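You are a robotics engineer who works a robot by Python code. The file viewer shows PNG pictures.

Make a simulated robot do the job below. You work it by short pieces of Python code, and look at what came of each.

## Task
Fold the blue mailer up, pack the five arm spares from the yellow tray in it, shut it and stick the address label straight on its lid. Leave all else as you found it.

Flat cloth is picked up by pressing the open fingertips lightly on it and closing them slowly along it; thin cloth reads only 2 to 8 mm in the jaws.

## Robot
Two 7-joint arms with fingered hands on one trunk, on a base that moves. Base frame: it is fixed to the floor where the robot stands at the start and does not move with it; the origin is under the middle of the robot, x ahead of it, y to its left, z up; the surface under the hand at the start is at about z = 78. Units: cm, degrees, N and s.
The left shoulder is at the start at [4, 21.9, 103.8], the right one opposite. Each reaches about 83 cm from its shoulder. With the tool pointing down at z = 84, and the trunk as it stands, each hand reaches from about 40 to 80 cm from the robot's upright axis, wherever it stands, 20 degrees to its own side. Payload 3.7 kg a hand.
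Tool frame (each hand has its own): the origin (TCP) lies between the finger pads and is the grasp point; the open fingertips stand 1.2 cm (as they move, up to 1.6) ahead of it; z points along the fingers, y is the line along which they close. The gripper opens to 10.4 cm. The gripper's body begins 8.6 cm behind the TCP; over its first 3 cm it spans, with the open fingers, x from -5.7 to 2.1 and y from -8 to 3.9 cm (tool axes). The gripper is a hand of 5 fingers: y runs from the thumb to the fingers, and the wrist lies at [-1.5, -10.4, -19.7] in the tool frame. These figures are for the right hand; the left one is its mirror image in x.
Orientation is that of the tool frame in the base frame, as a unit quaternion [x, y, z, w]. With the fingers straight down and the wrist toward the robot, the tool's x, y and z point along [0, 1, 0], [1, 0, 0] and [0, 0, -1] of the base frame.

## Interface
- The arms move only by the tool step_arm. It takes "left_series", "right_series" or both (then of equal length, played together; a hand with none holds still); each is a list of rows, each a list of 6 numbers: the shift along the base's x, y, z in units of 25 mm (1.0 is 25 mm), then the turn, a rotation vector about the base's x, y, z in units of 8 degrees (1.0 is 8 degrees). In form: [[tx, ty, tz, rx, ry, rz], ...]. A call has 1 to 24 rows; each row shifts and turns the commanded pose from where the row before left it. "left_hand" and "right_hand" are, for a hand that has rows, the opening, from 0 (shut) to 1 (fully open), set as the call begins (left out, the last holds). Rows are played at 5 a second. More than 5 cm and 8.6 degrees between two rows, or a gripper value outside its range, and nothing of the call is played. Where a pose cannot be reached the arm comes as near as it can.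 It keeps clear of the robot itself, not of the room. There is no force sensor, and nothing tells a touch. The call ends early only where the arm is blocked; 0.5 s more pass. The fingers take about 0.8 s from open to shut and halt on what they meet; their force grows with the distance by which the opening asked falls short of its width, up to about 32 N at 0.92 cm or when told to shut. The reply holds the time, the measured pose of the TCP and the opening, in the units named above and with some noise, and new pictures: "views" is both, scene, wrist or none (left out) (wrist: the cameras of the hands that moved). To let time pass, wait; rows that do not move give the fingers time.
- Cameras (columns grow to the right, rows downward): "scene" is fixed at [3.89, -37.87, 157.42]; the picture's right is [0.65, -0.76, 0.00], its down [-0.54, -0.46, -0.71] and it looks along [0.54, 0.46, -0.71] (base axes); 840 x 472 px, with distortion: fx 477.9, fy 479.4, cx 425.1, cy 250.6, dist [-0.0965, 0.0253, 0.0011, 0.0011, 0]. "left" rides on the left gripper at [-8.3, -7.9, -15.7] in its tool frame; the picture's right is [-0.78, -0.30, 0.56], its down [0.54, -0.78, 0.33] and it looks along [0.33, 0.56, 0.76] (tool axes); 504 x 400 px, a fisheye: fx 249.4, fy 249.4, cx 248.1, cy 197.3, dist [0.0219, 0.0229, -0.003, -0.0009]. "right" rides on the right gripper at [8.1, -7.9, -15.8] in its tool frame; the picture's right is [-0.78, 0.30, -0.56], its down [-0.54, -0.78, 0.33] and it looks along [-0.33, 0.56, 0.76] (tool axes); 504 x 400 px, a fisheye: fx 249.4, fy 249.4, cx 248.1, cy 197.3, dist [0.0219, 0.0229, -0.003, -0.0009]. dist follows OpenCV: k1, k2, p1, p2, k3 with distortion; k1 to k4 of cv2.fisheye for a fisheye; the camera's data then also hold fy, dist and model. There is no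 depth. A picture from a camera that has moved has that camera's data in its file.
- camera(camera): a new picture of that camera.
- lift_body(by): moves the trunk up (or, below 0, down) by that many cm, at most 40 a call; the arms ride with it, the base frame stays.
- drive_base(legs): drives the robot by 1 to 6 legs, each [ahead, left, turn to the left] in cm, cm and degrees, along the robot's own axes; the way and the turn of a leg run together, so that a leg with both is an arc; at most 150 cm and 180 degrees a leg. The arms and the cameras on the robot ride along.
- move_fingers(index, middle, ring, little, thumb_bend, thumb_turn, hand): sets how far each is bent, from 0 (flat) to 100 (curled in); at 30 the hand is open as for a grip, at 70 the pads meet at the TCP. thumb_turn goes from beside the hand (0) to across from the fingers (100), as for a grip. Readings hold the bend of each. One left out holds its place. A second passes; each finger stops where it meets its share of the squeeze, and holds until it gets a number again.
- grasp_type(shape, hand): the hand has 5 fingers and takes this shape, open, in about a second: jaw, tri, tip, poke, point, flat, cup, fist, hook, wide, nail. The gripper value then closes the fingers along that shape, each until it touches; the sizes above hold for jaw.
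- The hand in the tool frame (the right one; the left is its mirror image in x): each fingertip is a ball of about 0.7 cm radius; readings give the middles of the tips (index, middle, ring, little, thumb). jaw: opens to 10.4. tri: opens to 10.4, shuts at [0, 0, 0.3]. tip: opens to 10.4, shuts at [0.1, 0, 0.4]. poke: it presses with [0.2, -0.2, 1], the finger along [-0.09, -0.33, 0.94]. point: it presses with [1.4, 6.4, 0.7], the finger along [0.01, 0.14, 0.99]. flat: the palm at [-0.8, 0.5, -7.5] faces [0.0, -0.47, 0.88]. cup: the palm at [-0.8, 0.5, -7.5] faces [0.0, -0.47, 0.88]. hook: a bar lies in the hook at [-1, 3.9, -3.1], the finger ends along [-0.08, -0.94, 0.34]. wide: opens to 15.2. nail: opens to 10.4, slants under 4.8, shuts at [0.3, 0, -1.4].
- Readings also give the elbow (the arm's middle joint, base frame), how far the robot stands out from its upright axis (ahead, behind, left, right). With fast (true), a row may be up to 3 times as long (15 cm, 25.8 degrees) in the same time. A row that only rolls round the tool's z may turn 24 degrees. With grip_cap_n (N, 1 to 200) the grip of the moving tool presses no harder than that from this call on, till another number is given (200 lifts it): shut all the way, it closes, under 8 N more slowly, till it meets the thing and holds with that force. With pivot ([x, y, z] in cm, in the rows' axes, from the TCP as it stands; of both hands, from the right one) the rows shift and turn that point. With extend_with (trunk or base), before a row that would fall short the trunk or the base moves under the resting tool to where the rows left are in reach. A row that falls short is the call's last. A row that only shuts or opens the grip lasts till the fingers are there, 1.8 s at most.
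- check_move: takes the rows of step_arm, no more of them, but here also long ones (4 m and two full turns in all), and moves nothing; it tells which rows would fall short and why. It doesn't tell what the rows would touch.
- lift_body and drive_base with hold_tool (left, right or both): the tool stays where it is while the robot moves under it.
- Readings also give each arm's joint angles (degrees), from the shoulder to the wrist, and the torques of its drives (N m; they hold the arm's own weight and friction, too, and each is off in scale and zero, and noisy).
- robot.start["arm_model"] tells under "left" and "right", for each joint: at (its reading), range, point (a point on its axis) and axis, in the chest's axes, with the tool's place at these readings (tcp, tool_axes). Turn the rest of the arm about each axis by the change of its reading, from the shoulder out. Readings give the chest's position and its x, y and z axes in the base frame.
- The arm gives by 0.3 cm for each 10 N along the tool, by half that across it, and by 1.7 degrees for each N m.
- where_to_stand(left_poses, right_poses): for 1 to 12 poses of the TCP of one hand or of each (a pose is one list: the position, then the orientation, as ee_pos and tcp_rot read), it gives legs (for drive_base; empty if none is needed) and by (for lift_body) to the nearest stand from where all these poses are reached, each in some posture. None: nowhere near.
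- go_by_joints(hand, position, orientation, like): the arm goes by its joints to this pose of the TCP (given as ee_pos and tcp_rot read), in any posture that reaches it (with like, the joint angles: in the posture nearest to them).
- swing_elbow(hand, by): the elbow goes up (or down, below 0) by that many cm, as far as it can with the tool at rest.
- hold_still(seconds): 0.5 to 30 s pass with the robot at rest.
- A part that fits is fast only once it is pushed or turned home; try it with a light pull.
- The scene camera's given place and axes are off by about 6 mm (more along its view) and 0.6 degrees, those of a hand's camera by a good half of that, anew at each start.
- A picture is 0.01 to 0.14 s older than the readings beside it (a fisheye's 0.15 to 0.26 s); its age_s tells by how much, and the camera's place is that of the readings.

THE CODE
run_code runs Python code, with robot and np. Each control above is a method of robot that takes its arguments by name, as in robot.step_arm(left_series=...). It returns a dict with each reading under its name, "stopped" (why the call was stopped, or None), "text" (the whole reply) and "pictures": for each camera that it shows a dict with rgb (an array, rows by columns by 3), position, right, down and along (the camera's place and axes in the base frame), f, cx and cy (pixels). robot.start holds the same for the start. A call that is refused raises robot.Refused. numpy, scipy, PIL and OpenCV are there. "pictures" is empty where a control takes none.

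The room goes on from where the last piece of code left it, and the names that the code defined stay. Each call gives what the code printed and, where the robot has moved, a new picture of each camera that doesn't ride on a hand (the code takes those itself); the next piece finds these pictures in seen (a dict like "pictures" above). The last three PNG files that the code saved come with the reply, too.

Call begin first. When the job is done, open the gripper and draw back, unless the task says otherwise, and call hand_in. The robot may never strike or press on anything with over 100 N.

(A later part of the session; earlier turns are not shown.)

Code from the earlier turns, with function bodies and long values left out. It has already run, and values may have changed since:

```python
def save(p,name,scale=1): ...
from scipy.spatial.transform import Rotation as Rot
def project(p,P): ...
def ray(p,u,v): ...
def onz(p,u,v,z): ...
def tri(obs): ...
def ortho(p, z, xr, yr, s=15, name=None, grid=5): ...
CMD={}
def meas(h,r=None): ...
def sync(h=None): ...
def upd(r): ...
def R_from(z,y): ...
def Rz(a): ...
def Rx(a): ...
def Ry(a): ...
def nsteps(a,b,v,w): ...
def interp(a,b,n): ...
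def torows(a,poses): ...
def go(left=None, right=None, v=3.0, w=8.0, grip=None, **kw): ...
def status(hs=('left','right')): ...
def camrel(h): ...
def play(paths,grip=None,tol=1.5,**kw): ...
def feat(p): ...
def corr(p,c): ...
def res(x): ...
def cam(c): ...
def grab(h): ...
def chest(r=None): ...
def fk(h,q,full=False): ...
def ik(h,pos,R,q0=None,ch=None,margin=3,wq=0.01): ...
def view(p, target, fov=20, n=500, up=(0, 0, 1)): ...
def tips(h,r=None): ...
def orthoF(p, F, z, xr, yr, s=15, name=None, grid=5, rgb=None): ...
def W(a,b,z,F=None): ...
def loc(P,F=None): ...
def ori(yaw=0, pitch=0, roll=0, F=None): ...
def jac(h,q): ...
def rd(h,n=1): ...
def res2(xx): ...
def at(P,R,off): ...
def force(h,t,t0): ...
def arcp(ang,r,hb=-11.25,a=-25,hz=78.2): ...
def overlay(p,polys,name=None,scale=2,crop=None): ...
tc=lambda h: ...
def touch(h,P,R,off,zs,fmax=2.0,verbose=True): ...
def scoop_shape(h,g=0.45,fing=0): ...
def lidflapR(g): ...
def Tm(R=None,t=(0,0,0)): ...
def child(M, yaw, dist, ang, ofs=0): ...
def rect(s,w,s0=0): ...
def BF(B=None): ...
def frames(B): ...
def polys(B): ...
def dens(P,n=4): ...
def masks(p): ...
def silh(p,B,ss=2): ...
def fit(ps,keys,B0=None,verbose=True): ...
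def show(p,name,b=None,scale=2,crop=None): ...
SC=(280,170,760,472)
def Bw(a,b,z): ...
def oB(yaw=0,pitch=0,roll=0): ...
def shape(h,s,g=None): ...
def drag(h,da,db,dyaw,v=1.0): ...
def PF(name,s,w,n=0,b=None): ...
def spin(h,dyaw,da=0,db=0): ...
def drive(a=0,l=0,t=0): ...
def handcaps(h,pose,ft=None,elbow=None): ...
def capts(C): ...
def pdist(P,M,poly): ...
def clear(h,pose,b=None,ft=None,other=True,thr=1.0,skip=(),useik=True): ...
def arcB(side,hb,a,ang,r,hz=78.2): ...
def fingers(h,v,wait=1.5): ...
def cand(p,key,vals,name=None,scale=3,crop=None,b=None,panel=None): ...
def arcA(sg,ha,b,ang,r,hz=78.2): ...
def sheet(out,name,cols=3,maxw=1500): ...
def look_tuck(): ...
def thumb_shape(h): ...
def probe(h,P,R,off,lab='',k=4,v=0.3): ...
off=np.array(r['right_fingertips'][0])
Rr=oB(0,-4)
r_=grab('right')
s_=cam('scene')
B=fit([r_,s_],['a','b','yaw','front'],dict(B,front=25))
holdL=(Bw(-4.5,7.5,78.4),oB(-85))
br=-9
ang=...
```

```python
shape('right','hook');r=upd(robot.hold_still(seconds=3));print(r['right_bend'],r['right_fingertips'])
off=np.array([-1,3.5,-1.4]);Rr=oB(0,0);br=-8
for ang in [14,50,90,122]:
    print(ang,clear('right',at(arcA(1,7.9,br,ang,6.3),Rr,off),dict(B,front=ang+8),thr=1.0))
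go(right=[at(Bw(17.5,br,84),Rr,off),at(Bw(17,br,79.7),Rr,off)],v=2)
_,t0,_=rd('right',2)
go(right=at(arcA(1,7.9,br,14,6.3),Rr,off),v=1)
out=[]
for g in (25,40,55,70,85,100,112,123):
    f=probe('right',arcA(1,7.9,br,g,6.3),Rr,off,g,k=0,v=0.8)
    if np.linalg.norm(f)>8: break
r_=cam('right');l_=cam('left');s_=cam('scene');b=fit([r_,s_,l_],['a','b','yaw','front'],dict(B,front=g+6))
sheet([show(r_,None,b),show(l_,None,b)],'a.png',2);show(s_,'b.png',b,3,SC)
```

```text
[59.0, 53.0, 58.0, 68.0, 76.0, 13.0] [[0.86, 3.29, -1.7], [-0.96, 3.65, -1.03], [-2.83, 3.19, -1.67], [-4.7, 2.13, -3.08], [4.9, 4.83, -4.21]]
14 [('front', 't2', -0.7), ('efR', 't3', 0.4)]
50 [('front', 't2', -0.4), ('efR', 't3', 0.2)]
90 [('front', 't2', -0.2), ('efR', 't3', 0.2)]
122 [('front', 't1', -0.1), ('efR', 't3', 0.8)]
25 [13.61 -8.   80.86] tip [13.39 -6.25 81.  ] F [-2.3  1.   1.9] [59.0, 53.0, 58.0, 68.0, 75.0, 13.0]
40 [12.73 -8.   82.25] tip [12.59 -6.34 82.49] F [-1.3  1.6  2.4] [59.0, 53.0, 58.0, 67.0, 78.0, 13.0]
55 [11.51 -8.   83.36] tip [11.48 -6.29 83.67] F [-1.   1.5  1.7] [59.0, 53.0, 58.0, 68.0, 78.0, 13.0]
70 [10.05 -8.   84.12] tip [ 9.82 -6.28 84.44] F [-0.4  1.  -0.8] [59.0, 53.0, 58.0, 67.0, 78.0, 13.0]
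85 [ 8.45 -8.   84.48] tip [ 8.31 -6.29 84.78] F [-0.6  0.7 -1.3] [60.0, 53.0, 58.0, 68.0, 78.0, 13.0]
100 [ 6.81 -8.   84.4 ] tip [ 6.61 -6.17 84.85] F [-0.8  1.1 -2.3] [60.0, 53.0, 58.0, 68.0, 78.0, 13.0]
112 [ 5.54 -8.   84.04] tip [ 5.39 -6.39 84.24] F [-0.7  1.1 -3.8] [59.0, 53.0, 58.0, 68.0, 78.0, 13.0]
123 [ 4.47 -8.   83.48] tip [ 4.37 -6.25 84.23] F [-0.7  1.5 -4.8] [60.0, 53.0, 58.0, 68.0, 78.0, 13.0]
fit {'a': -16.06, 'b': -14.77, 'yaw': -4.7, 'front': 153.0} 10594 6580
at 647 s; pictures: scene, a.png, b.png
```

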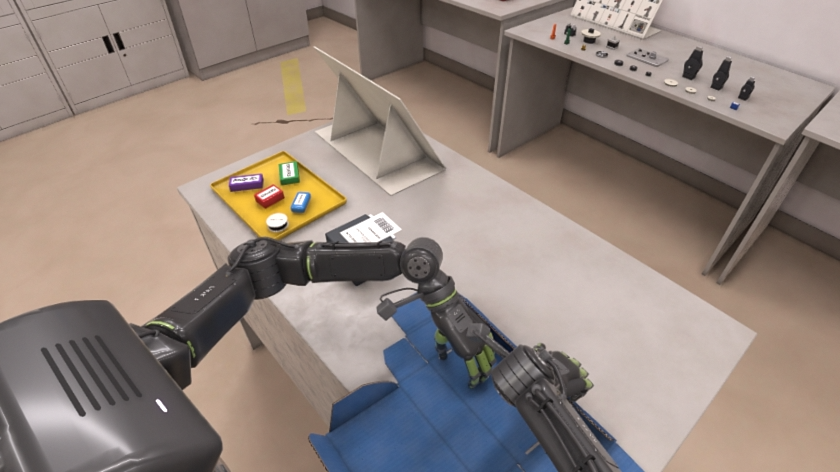

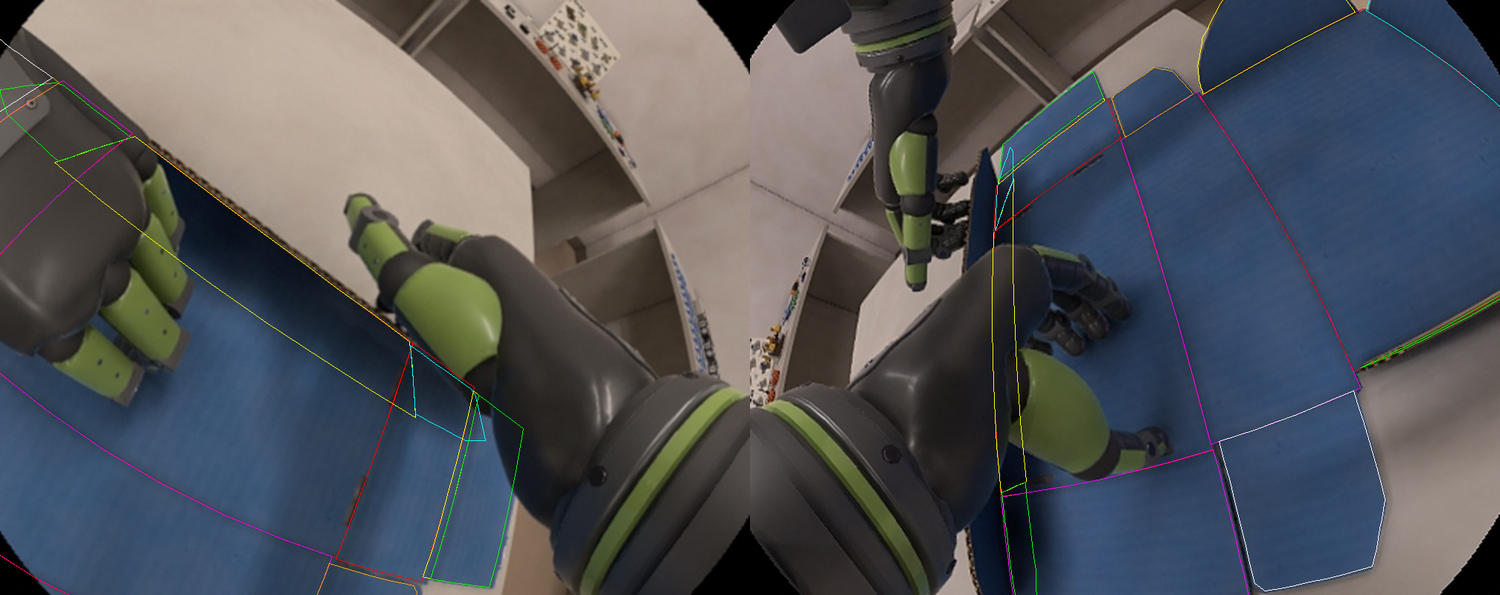

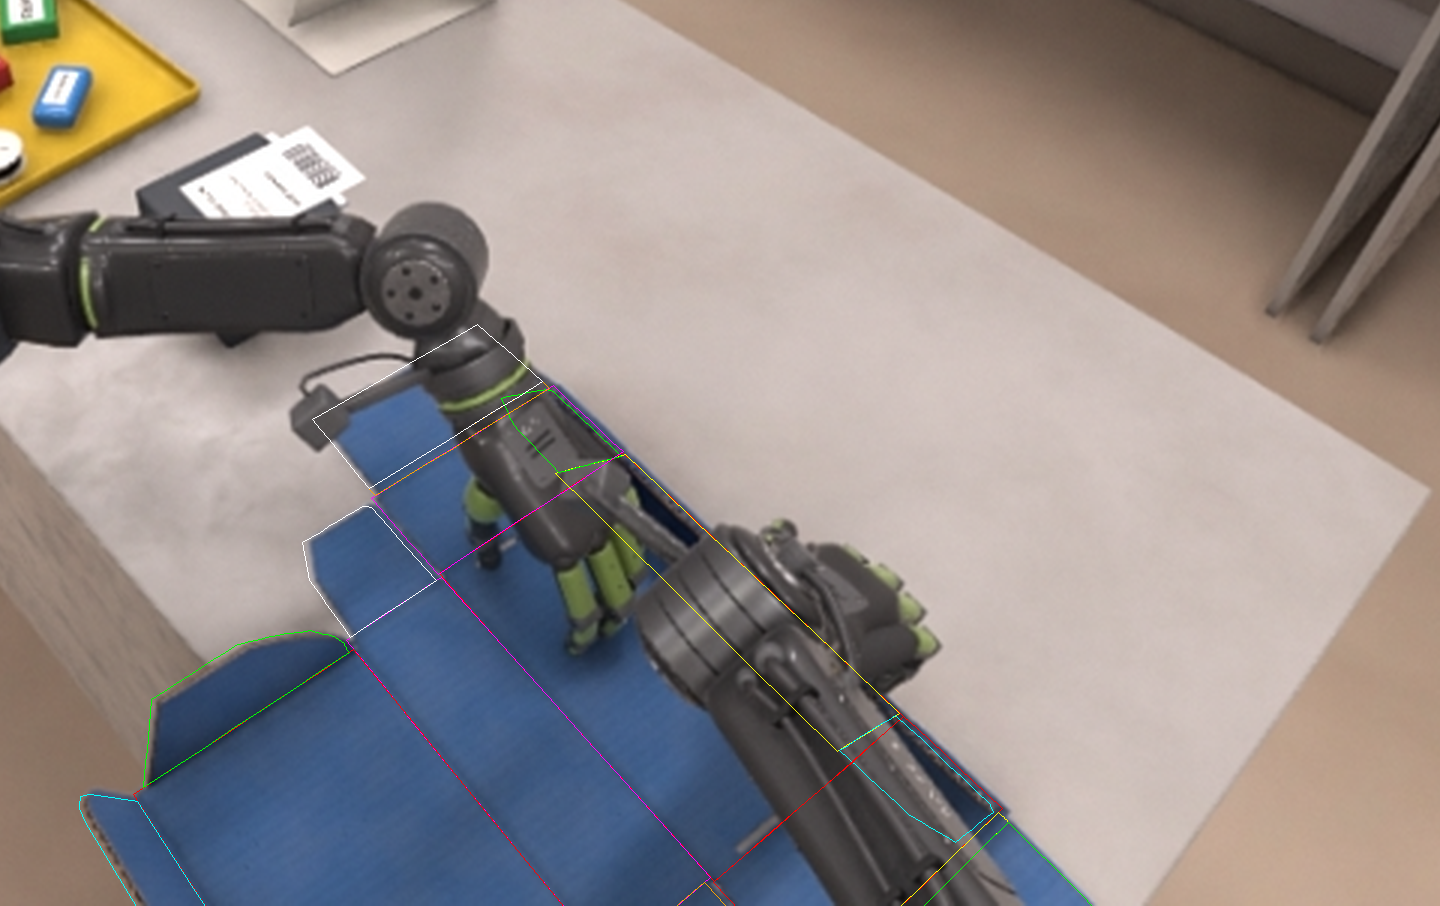

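```python
B=fit([r_,s_,l_],['a','b','yaw'],dict(b,front=118))
sheet([cand(r_,'front',(100,110,120,130),None,2),cand(l_,'front',(100,110,120,130),None,2,panel='efR')],'a.png',2)
print(loc(tips('right'),BF()))
```

```text
fit {'a': -16.13, 'b': -14.77, 'yaw': -4.85} 9244 9036
[[  5.22  -6.03  84.23]
 [  5.61  -7.78  83.53]
 [  5.12  -9.6   83.99]
 [  4.22 -11.46  85.54]
 [  6.55  -1.87  86.74]]
at 647 s; pictures: a.png
```

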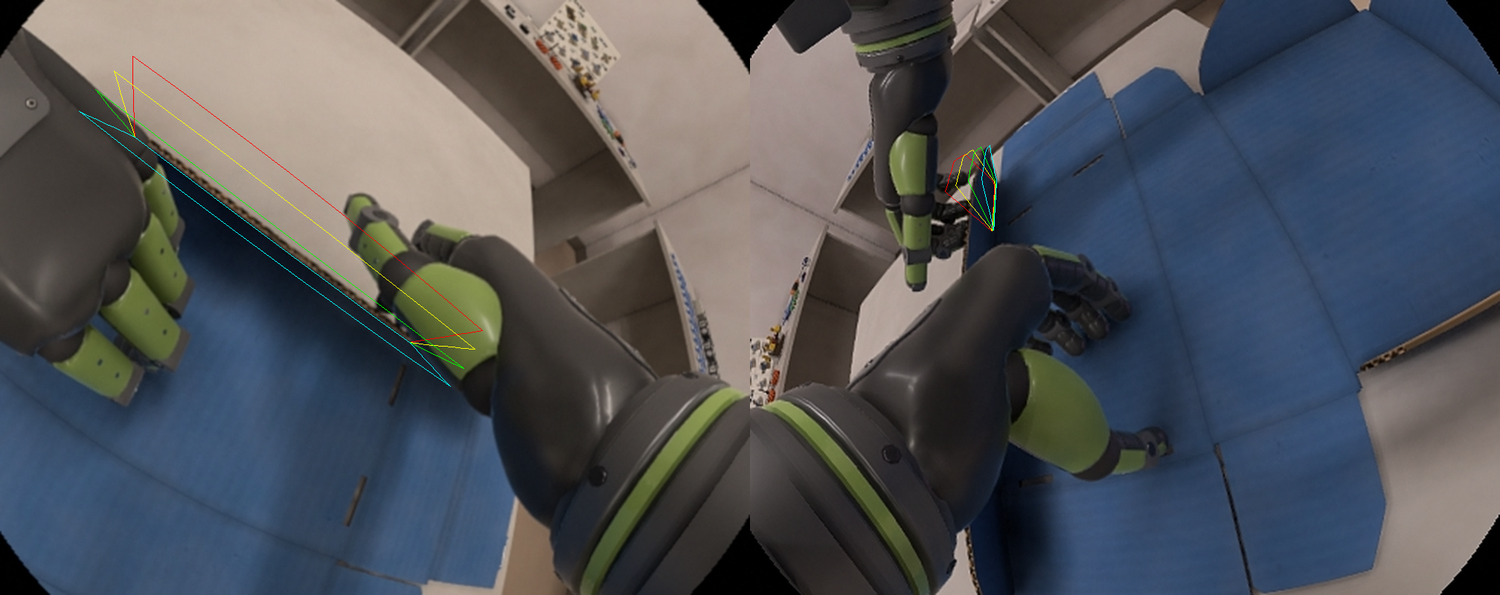

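```python
p,R=CMD['right'];go(right=(p+Bw(-0.9,0,-0.65)-Bw(0,0,0),None),v=0.4)
r_=grab('right');im0=cand(r_,'front',(110,120,130,140),None,2)
go(right=[at(arcA(1,7.9,br,g,6.4),Rr,off) for g in (100,80,60)]+[at(Bw(13,br,88),Rr,off),at(Bw(13,-10,91),Rr,off)],v=1.2)
r_=grab('right');l_=cam('left');s_=cam('scene');B=fit([r_,s_,l_],['a','b','yaw','front'],dict(B,front=88))
sheet([im0,cand(r_,'front',(70,80,90,100),None,2)],'a.png',2);show(s_,'b.png',None,3,SC)
```

```text
fit {'a': -16.08, 'b': -14.77, 'yaw': -4.85, 'front': 97.0} 7364 3139
at 653 s; pictures: scene, a.png, b.png
```

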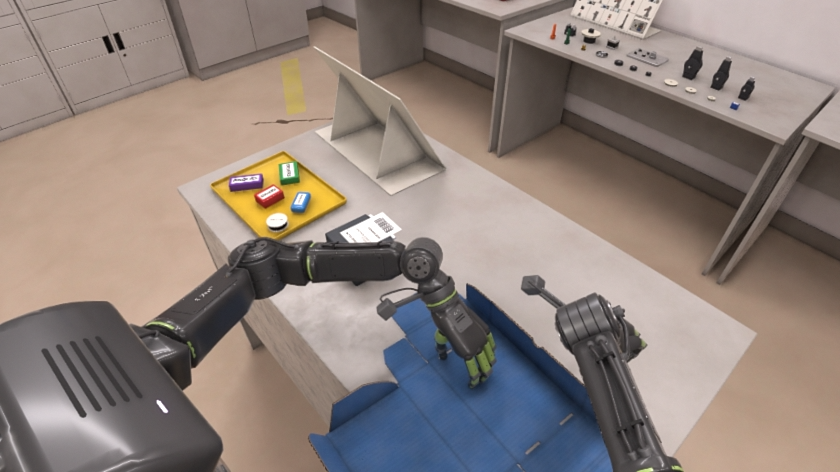

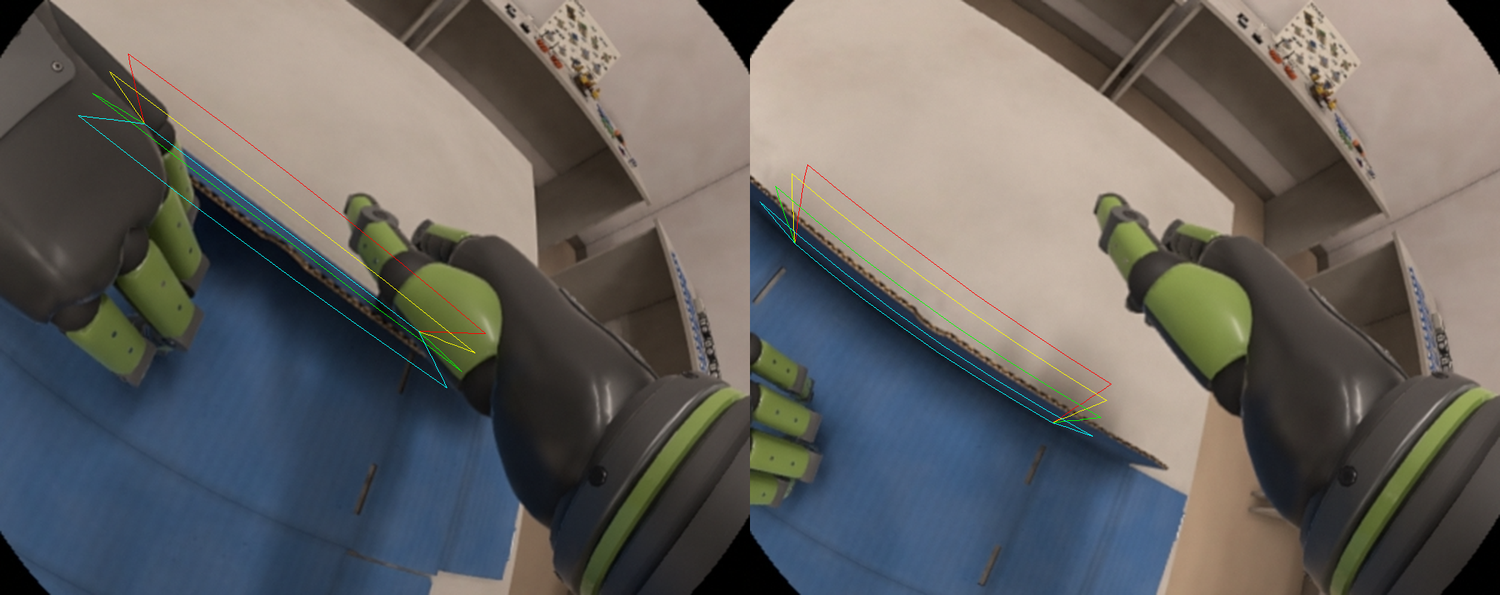

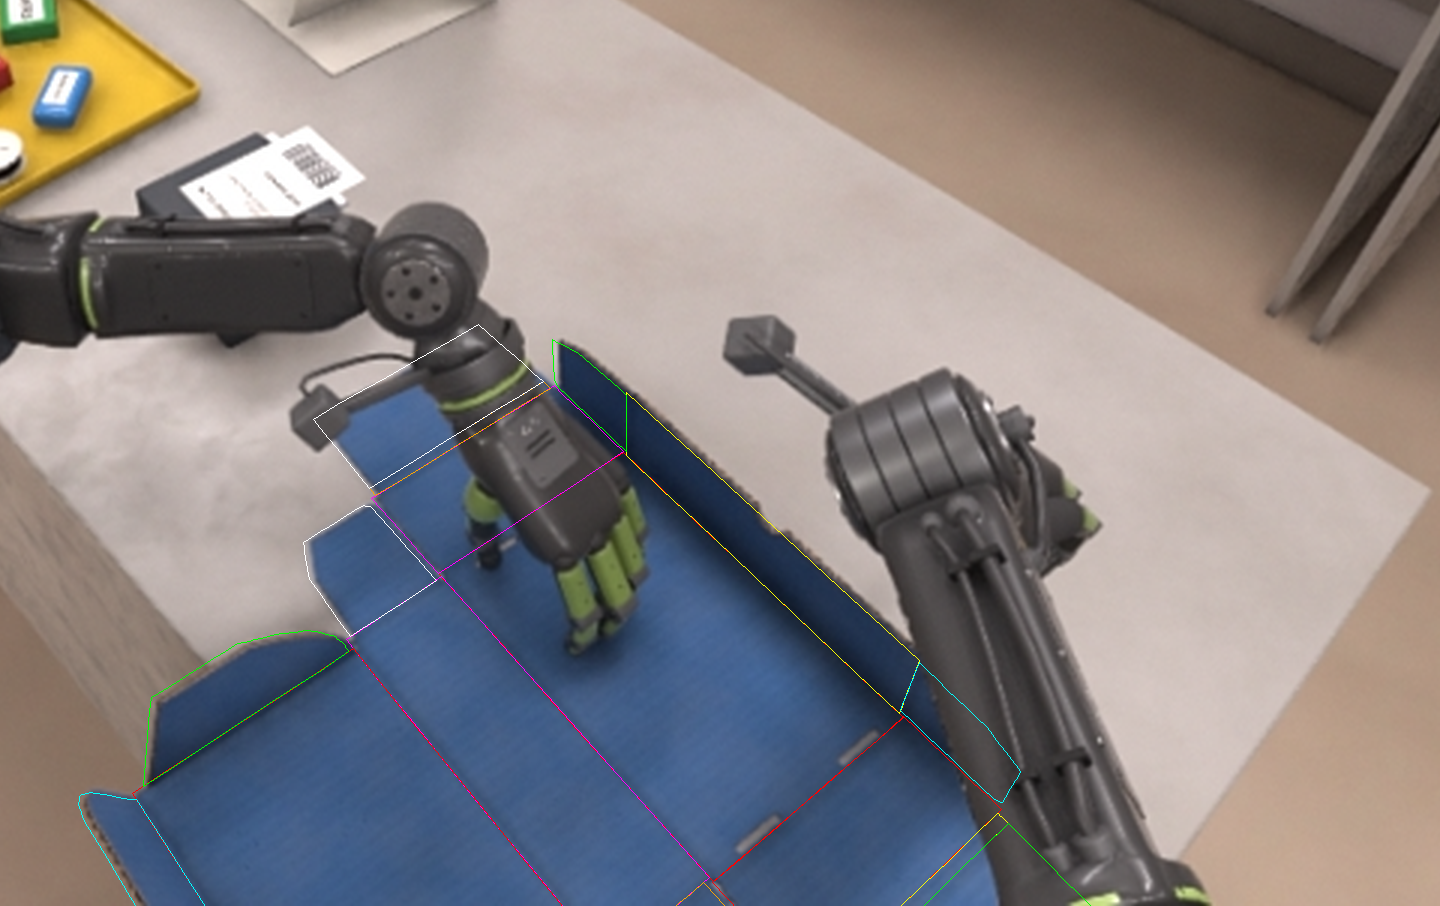

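```python
B['front']=92.5
go(left=(CMD['left'][0]+[0,0,14],None),v=2);go(left=(Bw(-10,20,98),oB(-60)))
shape('right','jaw',0.45)
R_=oB(0,0);P=PF('front',5.3,-2.6);print(loc(P,BF()))
go(right=[(P+[0,0,7],R_),(P,R_)],v=1.5)
go(right=[(None,None)]*5,grip={'right':0})
drag('right',-23.6-B['a'],-14-B['b'],-B['yaw'])
s_=cam('scene');l_=grab('left');print({k:B[k] for k in('a','b','yaw')});B=fit([s_,l_],['a','b','yaw']);show(l_,'b.png');status(['right'])
```

```text
[ 7.67 -2.6  83.49]
{'a': -23.6, 'b': -14.0, 'yaw': 0.0}
fit {'a': -23.3, 'b': -12.45, 'yaw': -13.88} 20370 2002
right pos [ 48.25 -21.03  83.39] err [-0.11 -0.1  -0.1 ] rerr [-0.2  0.  -0.3] q [100.6, 22.2, -104.1, 98.4, 60.5, -71.8, 84.5] elb [24.04, -46.5, 108.79] w 0.0 bend [69.0, 71.0, 72.0, 72.0, 69.0, 100.0]
at 668 s; pictures: scene, b.png
```

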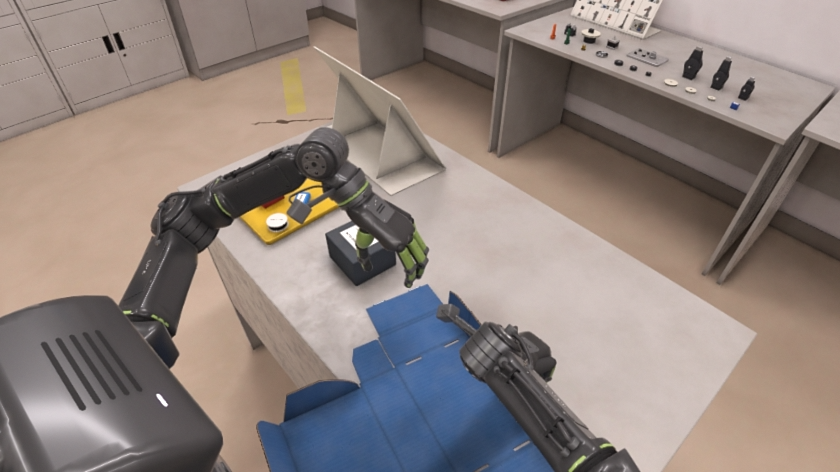

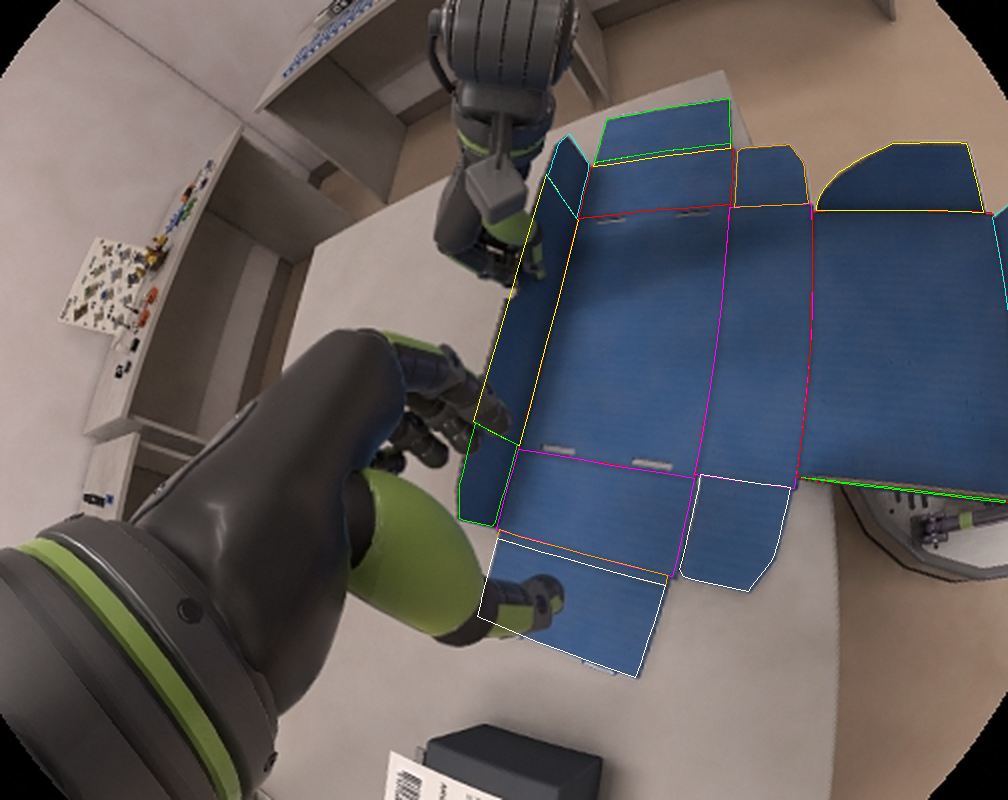

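```python
for i in range(3):
    if abs(B['yaw'])<0.8: break
    spin('right',-B['yaw'])
    s_=cam('scene');l_=grab('left');B=fit([s_,l_],['a','b','yaw'])
show(l_,'b.png');status(['right'])
```

```text
fit {'a': -24.28, 'b': -14.64, 'yaw': 3.0} 5988 2028
fit {'a': -24.29, 'b': -14.71, 'yaw': 2.62} 5977 2016
fit {'a': -24.32, 'b': -14.45, 'yaw': 1.35} 3691 2148
right pos [ 48.22 -21.06  83.47] err [-0.14 -0.13 -0.02] rerr [-0.5 -0.   0.1] q [99.8, 24.7, -103.1, 99.1, 61.1, -66.8, 75.2] elb [23.5, -48.04, 108.69] w 0.0 bend [70.0, 71.0, 71.0, 72.0, 69.0, 100.0]
at 672 s; pictures: scene, b.png
```

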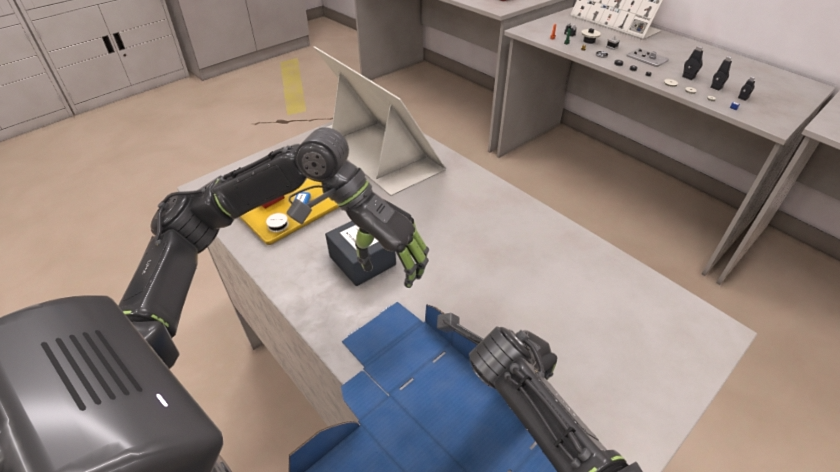

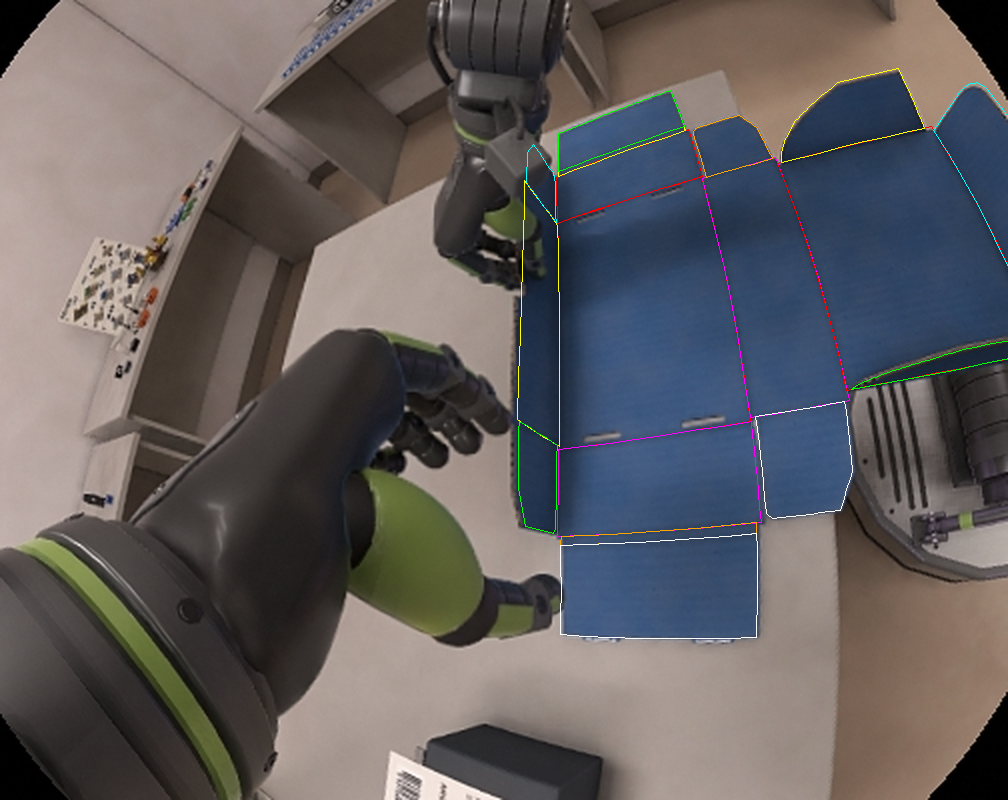

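```python
go(right=[(None,None)]*5,grip={'right':0.45})
go(right=(CMD['right'][0]+[0,0,12],None),v=2)
drive(-20,0,0)
go(right=(Bw(-25,-22,98),oB(70)),left=(Bw(-14,14,98),oB(-60)))
l_=grab('left');r_=cam('right');s_=cam('scene');B=fit([l_,r_,s_],['a','b','yaw','lid'],dict(B,lid=-3));sheet([show(l_,None),show(r_,None)],'a.png',2)
def pinchLF(b,psi=-25,h=4.2,s=10.0):
    M=frames(b)['lfR'][0];P=M[:3,:3]@[h,-s,0]+M[:3,3];ex,ey,ez=M[:3,:3].T
    z=-ex*np.cos(np.radians(psi))-ey*np.sin(np.radians(psi))
    return P,R_from(z,ez)
holdL=(Bw(0,2,78.4),oB(-70))
print(clear('left',holdL,other=False))
for al,be in [(0,0),(0,-60),(35,-92),(80,-92),(128,-92),(88,-55)]:
    b=dict(B,back=al,lid=be);ps=pinchLF(b);print(al,be,loc(ps[0]),ik('right',*ps)[0].round(),[c for c in clear('right',ps,b,other=holdL) if c[0]!='lfR'],[c for c in clear('left',holdL,b,other=False) if c[0]!='base'])
```

```text
robot [-90.22 -13.49] 0.29000000000000004
fit {'a': -24.25, 'b': -14.5, 'yaw': 1.35, 'lid': -1.5} 2074 1835
[('base', 'tt', -0.8), ('front', 'f3', 0.6)]
0 0 [-49.26 -27.22  82.31] [ 79.  70. -89. 126.  98. -31. -51.] [] [('front', 'f3', 0.6)]
0 -60 [-47.82 -27.18  71.59] [ 14.  60. -63. 111.  52.  25. -93.] [] [('front', 'f3', 0.6)]
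35 -92 [-46.81 -27.16  76.3 ] [  9.  61. -50. 120.  54.  13. -89.] [] [('front', 'f3', 0.6)]
80 -92 [-43.78 -27.09  87.43] [ 82.  68. -86. 122.  96. -30. -55.] [] [('front', 'f3', 0.6)]
128 -92 [-32.98 -26.83  93.23] [ 93.  27. -81.  45. 131. -88. -60.] [] [('front', 'f3', 0.6), ('back', 'th', 0.3), ('lid', 'th', 0.3), ('lfL', 'fore', -1.8), ('tuck', 'fore', 0.6)]
88 -55 [-38.27 -26.96  94.49] [ 93.  40. -81.  71. 131. -79. -51.] [] [('front', 'f3', 0.6), ('lfL', 'fore', -0.9)]
at 682 s; pictures: scene, a.png
```

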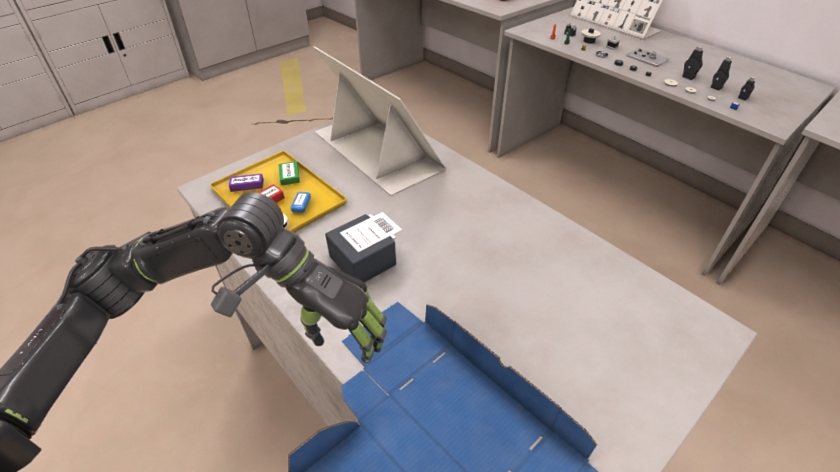

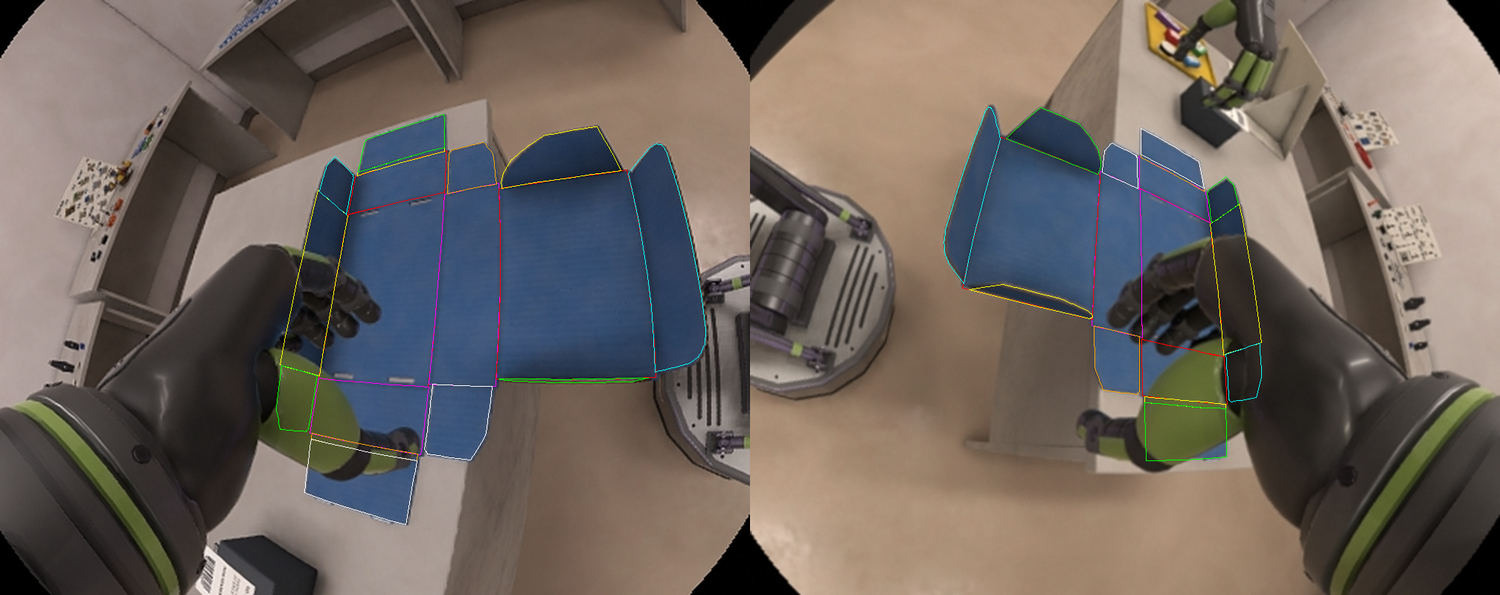

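```python
drive(5,2,0)
go(left=[(None,None)]*3,grip={'left':0.6})
for a_,b_,y_ in [(0.5,9,-90),(0.5,10,-85),(0,10,-80),(1,9,-98)]:
    holdL=(Bw(a_,b_,78.4),oB(y_));print(a_,b_,y_,ik('left',*holdL)[0].round())
    for al,be in [(80,-92),(128,-92),(88,-55)]:
        b=dict(B,back=al,lid=be);ps=pinchLF(b);print('   ',al,be,[c for c in clear('right',ps,b,other=holdL) if c[0]!='lfR'],[c for c in clear('left',holdL,b,other=False,thr=2) if c[0] not in('base','oL')])
for al,be in [(0,0),(0,-60),(35,-92)]:
    b=dict(B,back=al,lid=be);ps=pinchLF(b);print(al,be,ik('right',*ps)[0].round(),[c for c in clear('right',ps,b,other=holdL) if c[0]!='lfR'])
```

```text
robot [-84.69 -11.35] 0.08999999999999986
0.5 9 -90 [ 77.  11. -67.  38. 101. -77. -69.]
    80 -92 [] [('front', 'f3', 1.2)]
    128 -92 [] [('front', 'f3', 1.2), ('back', 'f0', 1.8), ('lid', 'f0', 1.8), ('lfL', 'th', 1.7)]
    88 -55 [] [('front', 'f3', 1.2)]
0.5 10 -85 [ 76.  15. -68.  44.  99. -74. -62.]
    80 -92 [] [('front', 'f3', 0.9)]
    128 -92 [] [('front', 'f3', 0.9), ('lfL', 'th', 1.7)]
    88 -55 [] [('front', 'f3', 0.9)]
0 10 -80 [ 75.  19. -68.  52.  97. -70. -53.]
    80 -92 [] [('front', 'f3', 1.2)]
    128 -92 [] [('front', 'f3', 1.2), ('back', 'th', 1.7), ('ebL', 'th', 1.2), ('lfL', 'th', 1.0)]
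    88 -55 [] [('front', 'f3', 1.2)]
1 9 -98 [ 82.   1. -67.  15. 103. -84. -87.]
    80 -92 [] [('front', 'f3', 1.2)]
    128 -92 [] [('front', 'f3', 1.2), ('back', 'f0', 1.8), ('lid', 'f0', 1.8)]
    88 -55 [] [('front', 'f3', 1.2)]
0 0 [ 78.  80. -91. 135.  98. -30. -53.] []
0 -60 [  45.   67. -110.  116.   71.   46. -109.] []
35 -92 [  51.   73. -108.  126.   77.   37. -109.] []
at 684 s; pictures: scene
```

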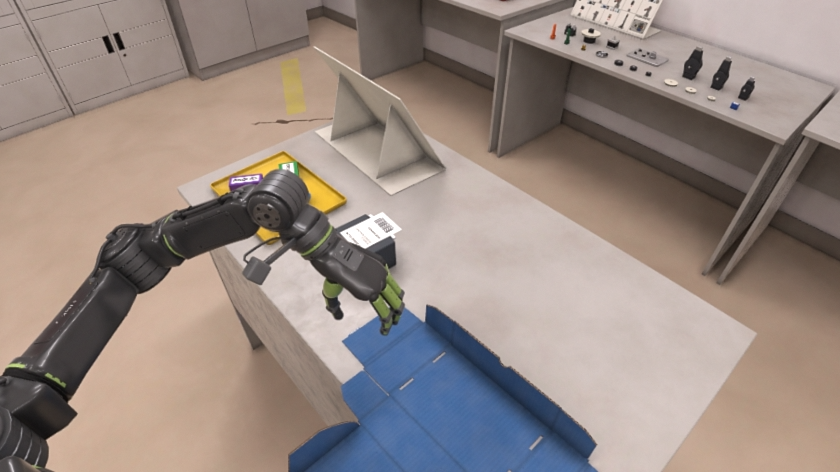

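```python
l_=grab('left');r_=cam('right');B=fit([l_,r_],['a','b','yaw','lid'])
holdL=(Bw(0.4,8.2,78.3),oB(-90))
go(left=[(holdL[0]+[0,0,12],holdL[1]),(holdL[0]+[0,0,2.5],None)],v=2,grip={'left':0.8});go(left=holdL,v=0.6)
ps=pinchLF(B)
go(right=[(ps[0]-ps[1].apply([0,0,7]),ps[1])],v=2);go(right=ps,v=1)
r_=grab('right');im0=show(r_,None)
go(right=[(None,None)]*5,grip={'right':0})
def perr(h): return Rz(-BF()[2]).apply(rd(h,2)[0]-CMD[h][0]).round(2)
print(perr('right'))
for be in (-15,-30,-45,-60):
    go(right=pinchLF(dict(B,lid=be)),v=1,w=4);print(be,perr('right'),perr('left'))
B['lid']=-60
l_=grab('left');r_=cam('right');sheet([im0,show(r_,None),show(l_,None)],'a.png',2)
```

```text
fit {'a': -24.38, 'b': -14.45, 'yaw': 1.35, 'lid': -1.5} 1258 1148
[ 0.08  0.02 -0.14]
-15 [ 0.06 -0.   -0.08] [ 0.04 -0.07  1.09]
-30 [ 0.08  0.04 -0.03] [ 0.03 -0.07  1.09]
-45 [-0.    0.13  0.  ] [ 0.02 -0.05  1.09]
-60 [-0.01 -0.01  0.01] [ 0.01 -0.05  1.08]
at 712 s; pictures: scene, a.png
```

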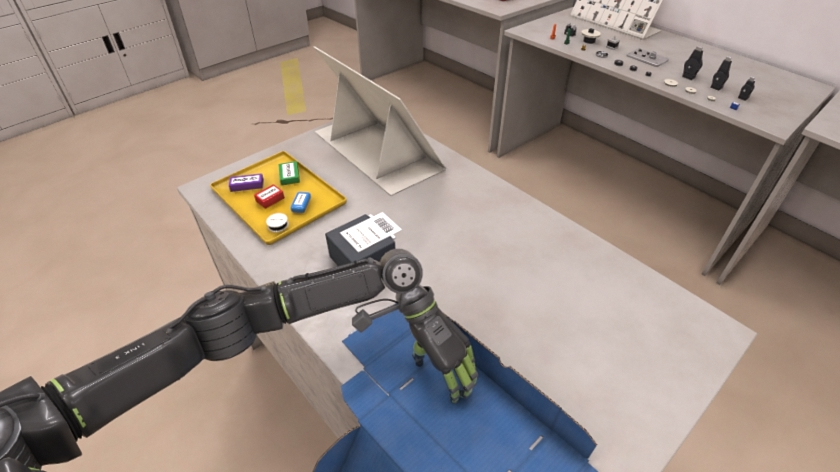

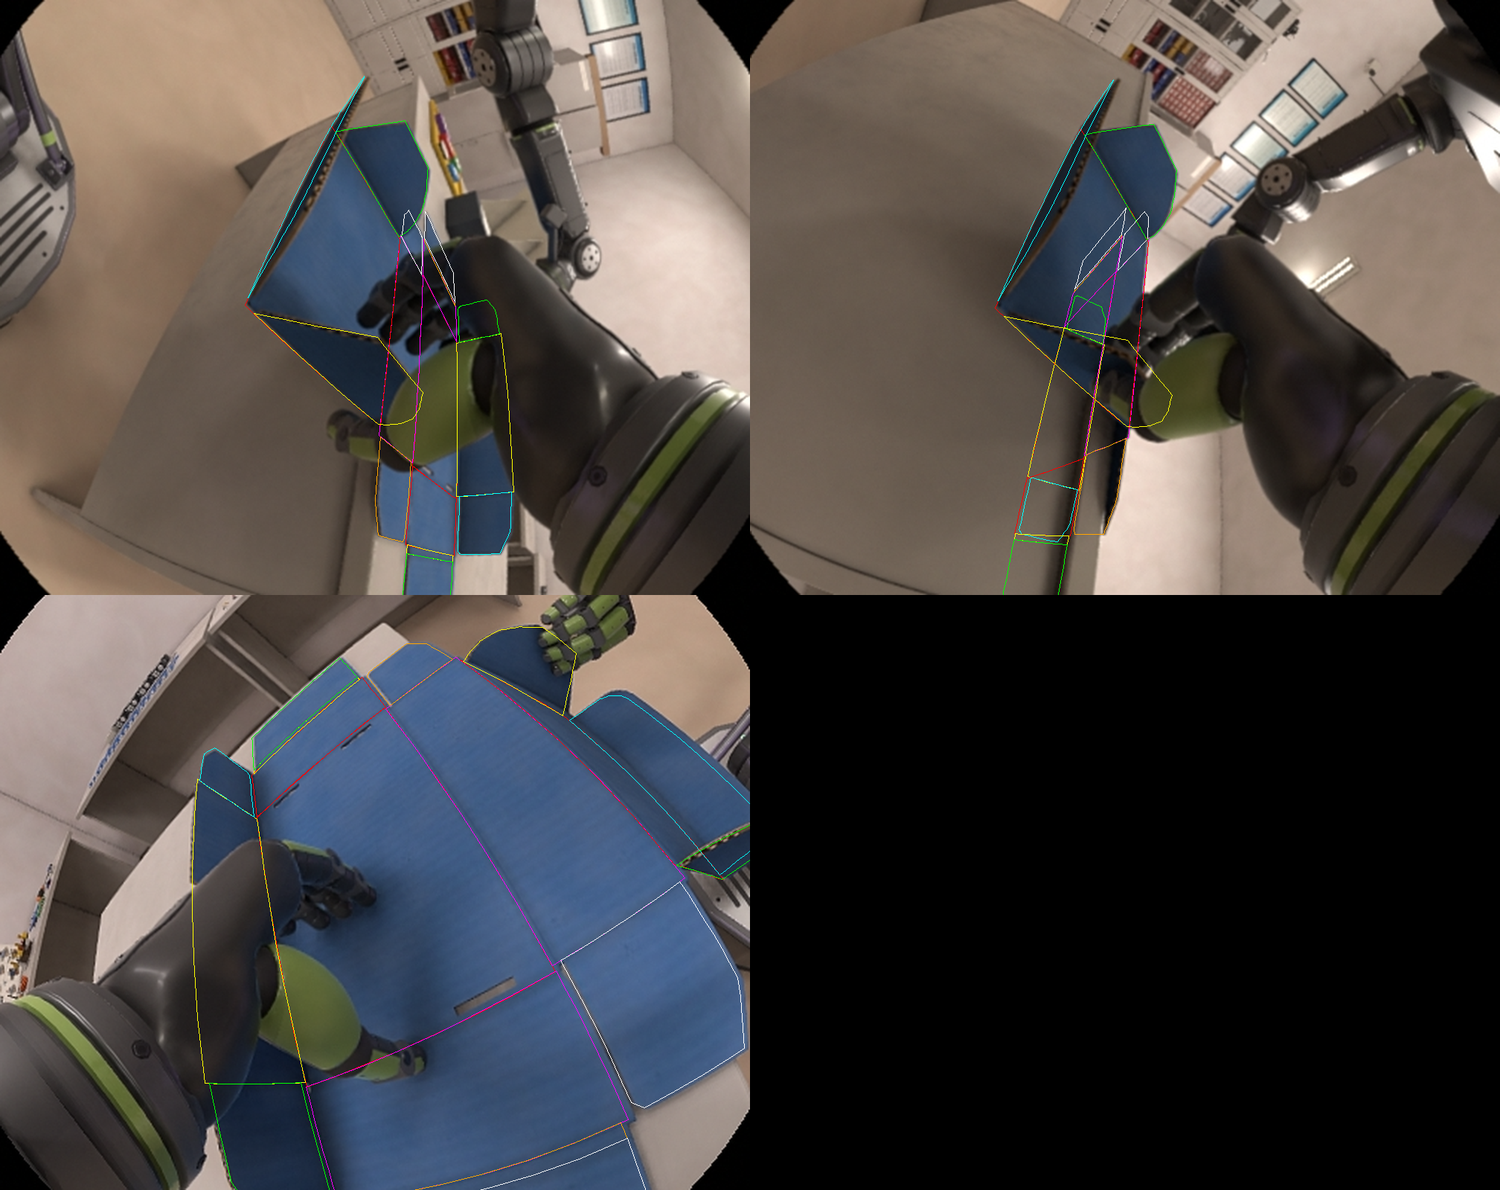

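```python
for al,be in [(8,-68),(16,-75),(24,-81),(32,-86),(42,-90),(55,-92)]:
    go(right=pinchLF(dict(B,back=al,lid=be)),v=0.7,w=4);e=perr('right');print(al,be,e,perr('left'))
    if np.linalg.norm(e)>0.5: break
B.update(back=al,lid=be)
l_=grab('left');r_=cam('right');b=fit([l_,r_],['a','b','yaw','back','lid']);sheet([show(r_,None),show(l_,None)],'a.png',2)
```

```text
8 -68 [-0.3  -0.05 -0.13] [ 0.07 -0.09  1.08]
16 -75 [-0.12 -0.13 -0.29] [-0.04 -0.19  1.11]
24 -81 [-0.24 -0.13 -0.31] [-0.03 -0.18  1.1 ]
32 -86 [-0.39 -0.19 -0.23] [ 0.16 -0.21  1.01]
42 -90 [-0.42 -0.19 -0.35] [ 0.19 -0.17  1.01]
fit {'a': -23.13, 'b': -14.1, 'yaw': 5.1, 'back': 20.1, 'lid': -55.8} 12041 3644
at 727 s; pictures: scene, a.png
```

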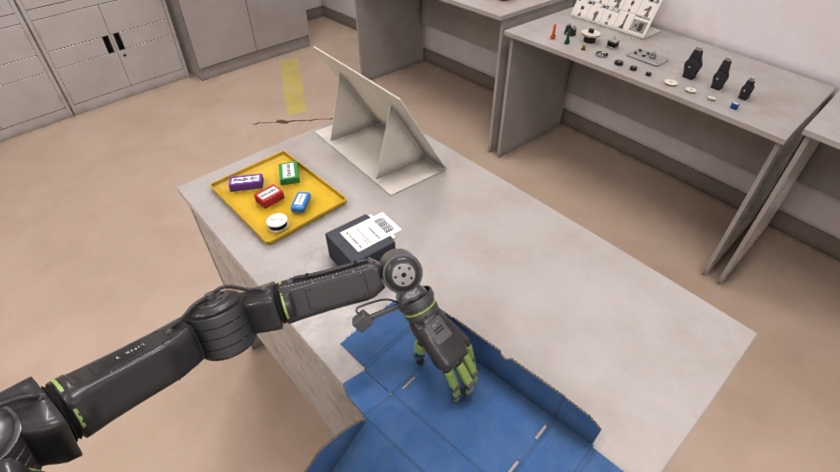

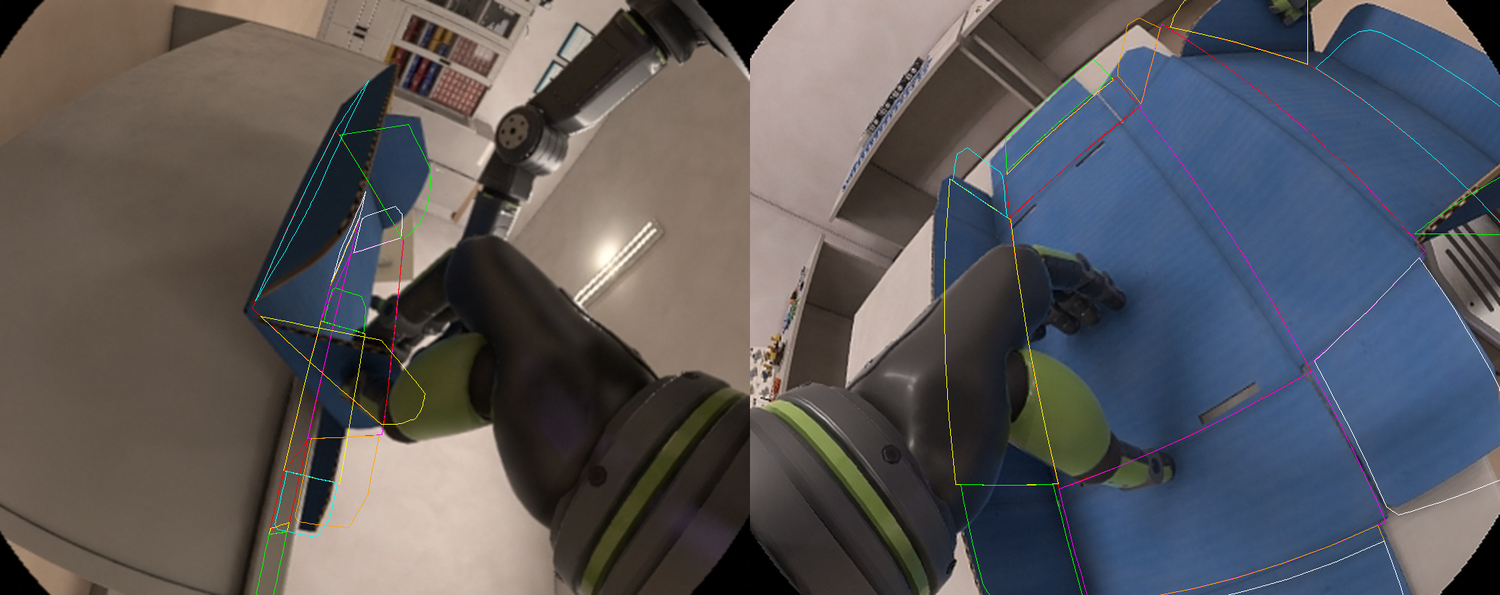

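```python
B=b
def rel_hand(h,panel,b=None):
    M=frames(b or B)[panel][0];p,R=meas(h);return np.linalg.inv(M)@Tm(R,p)
def from_rel(Hm,panel,b):
    X=frames(b)[panel][0]@Hm;return X[:3,3].copy(),Rot.from_matrix(X[:3,:3])
Hm=rel_hand('right','lfR');print(Hm[:3,3],Hm[:3,:3])
sync('right');p,R=CMD['right']
go(right=(p+Bw(-0.5,0,0.3)-Bw(0,0,0),None),v=0.3);print(perr('right'))
l_=grab('left');r_=cam('right');s_=cam('scene');B=fit([l_,r_,s_],['a','b','yaw','back','lid']);sheet([show(r_,None),show(l_,None)],'a.png',2)
Hm=rel_hand('right','lfR');print(Hm[:3,3],Hm[:3,:3])
for a_,b_,y_,pt,ro in [(0.4,8.2,-90,0,0),(1.2,11,-90,0,0),(1,13,-90,0,0),(1,15,-90,0,0),(1,12,-90,0,-10),(1,12,-90,0,10)]:
    hl=(Bw(a_,b_,79.2),oB(y_,pt,ro));print(a_,b_,y_,ro,ik('left',*hl)[0].round())
    for al,be in [(122,-55),(84,-30)]:
        b=dict(B,back=al,lid=be);print('   ',al,be,[c for c in clear('left',hl,b,other=False,thr=1.5) if c[0] not in('base','oL','iL','sL')])
for al,be in [(50,-55),(90,-55),(122,-55),(84,-30)]:
    b=dict(B,back=al,lid=be);ps=pinchLF(b);print(al,be,ik('right',*ps)[:2],[c for c in clear('right',ps,b) if c[0]!='lfR'])
```

```text
[  4.01 -10.25   1.12] [[-0.61 -0.05 -0.79]
 [-0.8   0.01  0.61]
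 [-0.02  1.   -0.04]]
[ 0.43 -0.07  0.16]
fit {'a': -23.18, 'b': -14.0, 'yaw': 5.1, 'back': 18.9, 'lid': -51.6} 5449 4548
[  4.   -10.11   0.94] [[-0.64 -0.05 -0.76]
 [-0.76 -0.    0.65]
 [-0.03  1.   -0.04]]
0.4 8.2 -90 0 [ 77.  11. -66.  38.  98. -76. -65.]
    122 -55 [('front', 'f3', 1.4), ('lfL', 'wrist', -0.6)]
    84 -30 [('front', 'f3', 1.4)]
1.2 11 -90 0 [ 78.  13. -65.  36.  99. -78. -68.]
    122 -55 [('front', 'f3', 0.6), ('lfL', 'palm', 1.0)]
    84 -30 [('front', 'f3', 0.6)]
1 13 -90 0 [ 77.  16. -65.  39. 100. -79. -68.]
    122 -55 [('front', 'f3', 0.8), ('lfL', 'palm', 1.2)]
    84 -30 [('front', 'f3', 0.8)]
1 15 -90 0 [ 77.  18. -64.  40. 100. -79. -69.]
    122 -55 [('front', 'f3', 0.8), ('efL', 'f3', 1.3), ('lfL', 'f0', 0.6)]
    84 -30 [('front', 'f3', 0.8), ('efL', 'f3', 1.3)]
1 12 -90 -10 [ 83.   2. -65.   7. 102. -87. -78.]
    122 -55 [('IK', 0.6, 1.8), ('front', 'f3', -0.5), ('efL', 'palm2', 0.8)]
    84 -30 [('IK', 0.6, 1.8), ('front', 'f3', -0.5), ('efL', 'palm2', 0.8)]
1 12 -90 10 [ 74.  23. -66.  57.  95. -68. -63.]
    122 -55 [('lfL', 'palm', -0.8)]
    84 -30 []
50 -55 (array([ 31.42,  65.03, -24.8 , 127.18, -81.78,  56.68, 120.98]), np.float64(0.007256723443928807)) []
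90 -55 (array([ 75.75,  36.67, -47.8 ,  73.26, -67.43,  96.81, 135.73]), np.float64(0.0032787959941191695)) []
122 -55 (array([ 94.18,   8.86, -74.96,   5.  , -52.44, 112.  , 124.16]), np.float64(3.6600037178292206)) [('IK', 3.7, 12.5)]
84 -30 (array([ 86.1 ,  22.23, -54.58,  38.8 , -64.5 , 112.  , 134.15]), np.float64(0.0060913654448187145)) []
at 729 s; pictures: scene, a.png
```

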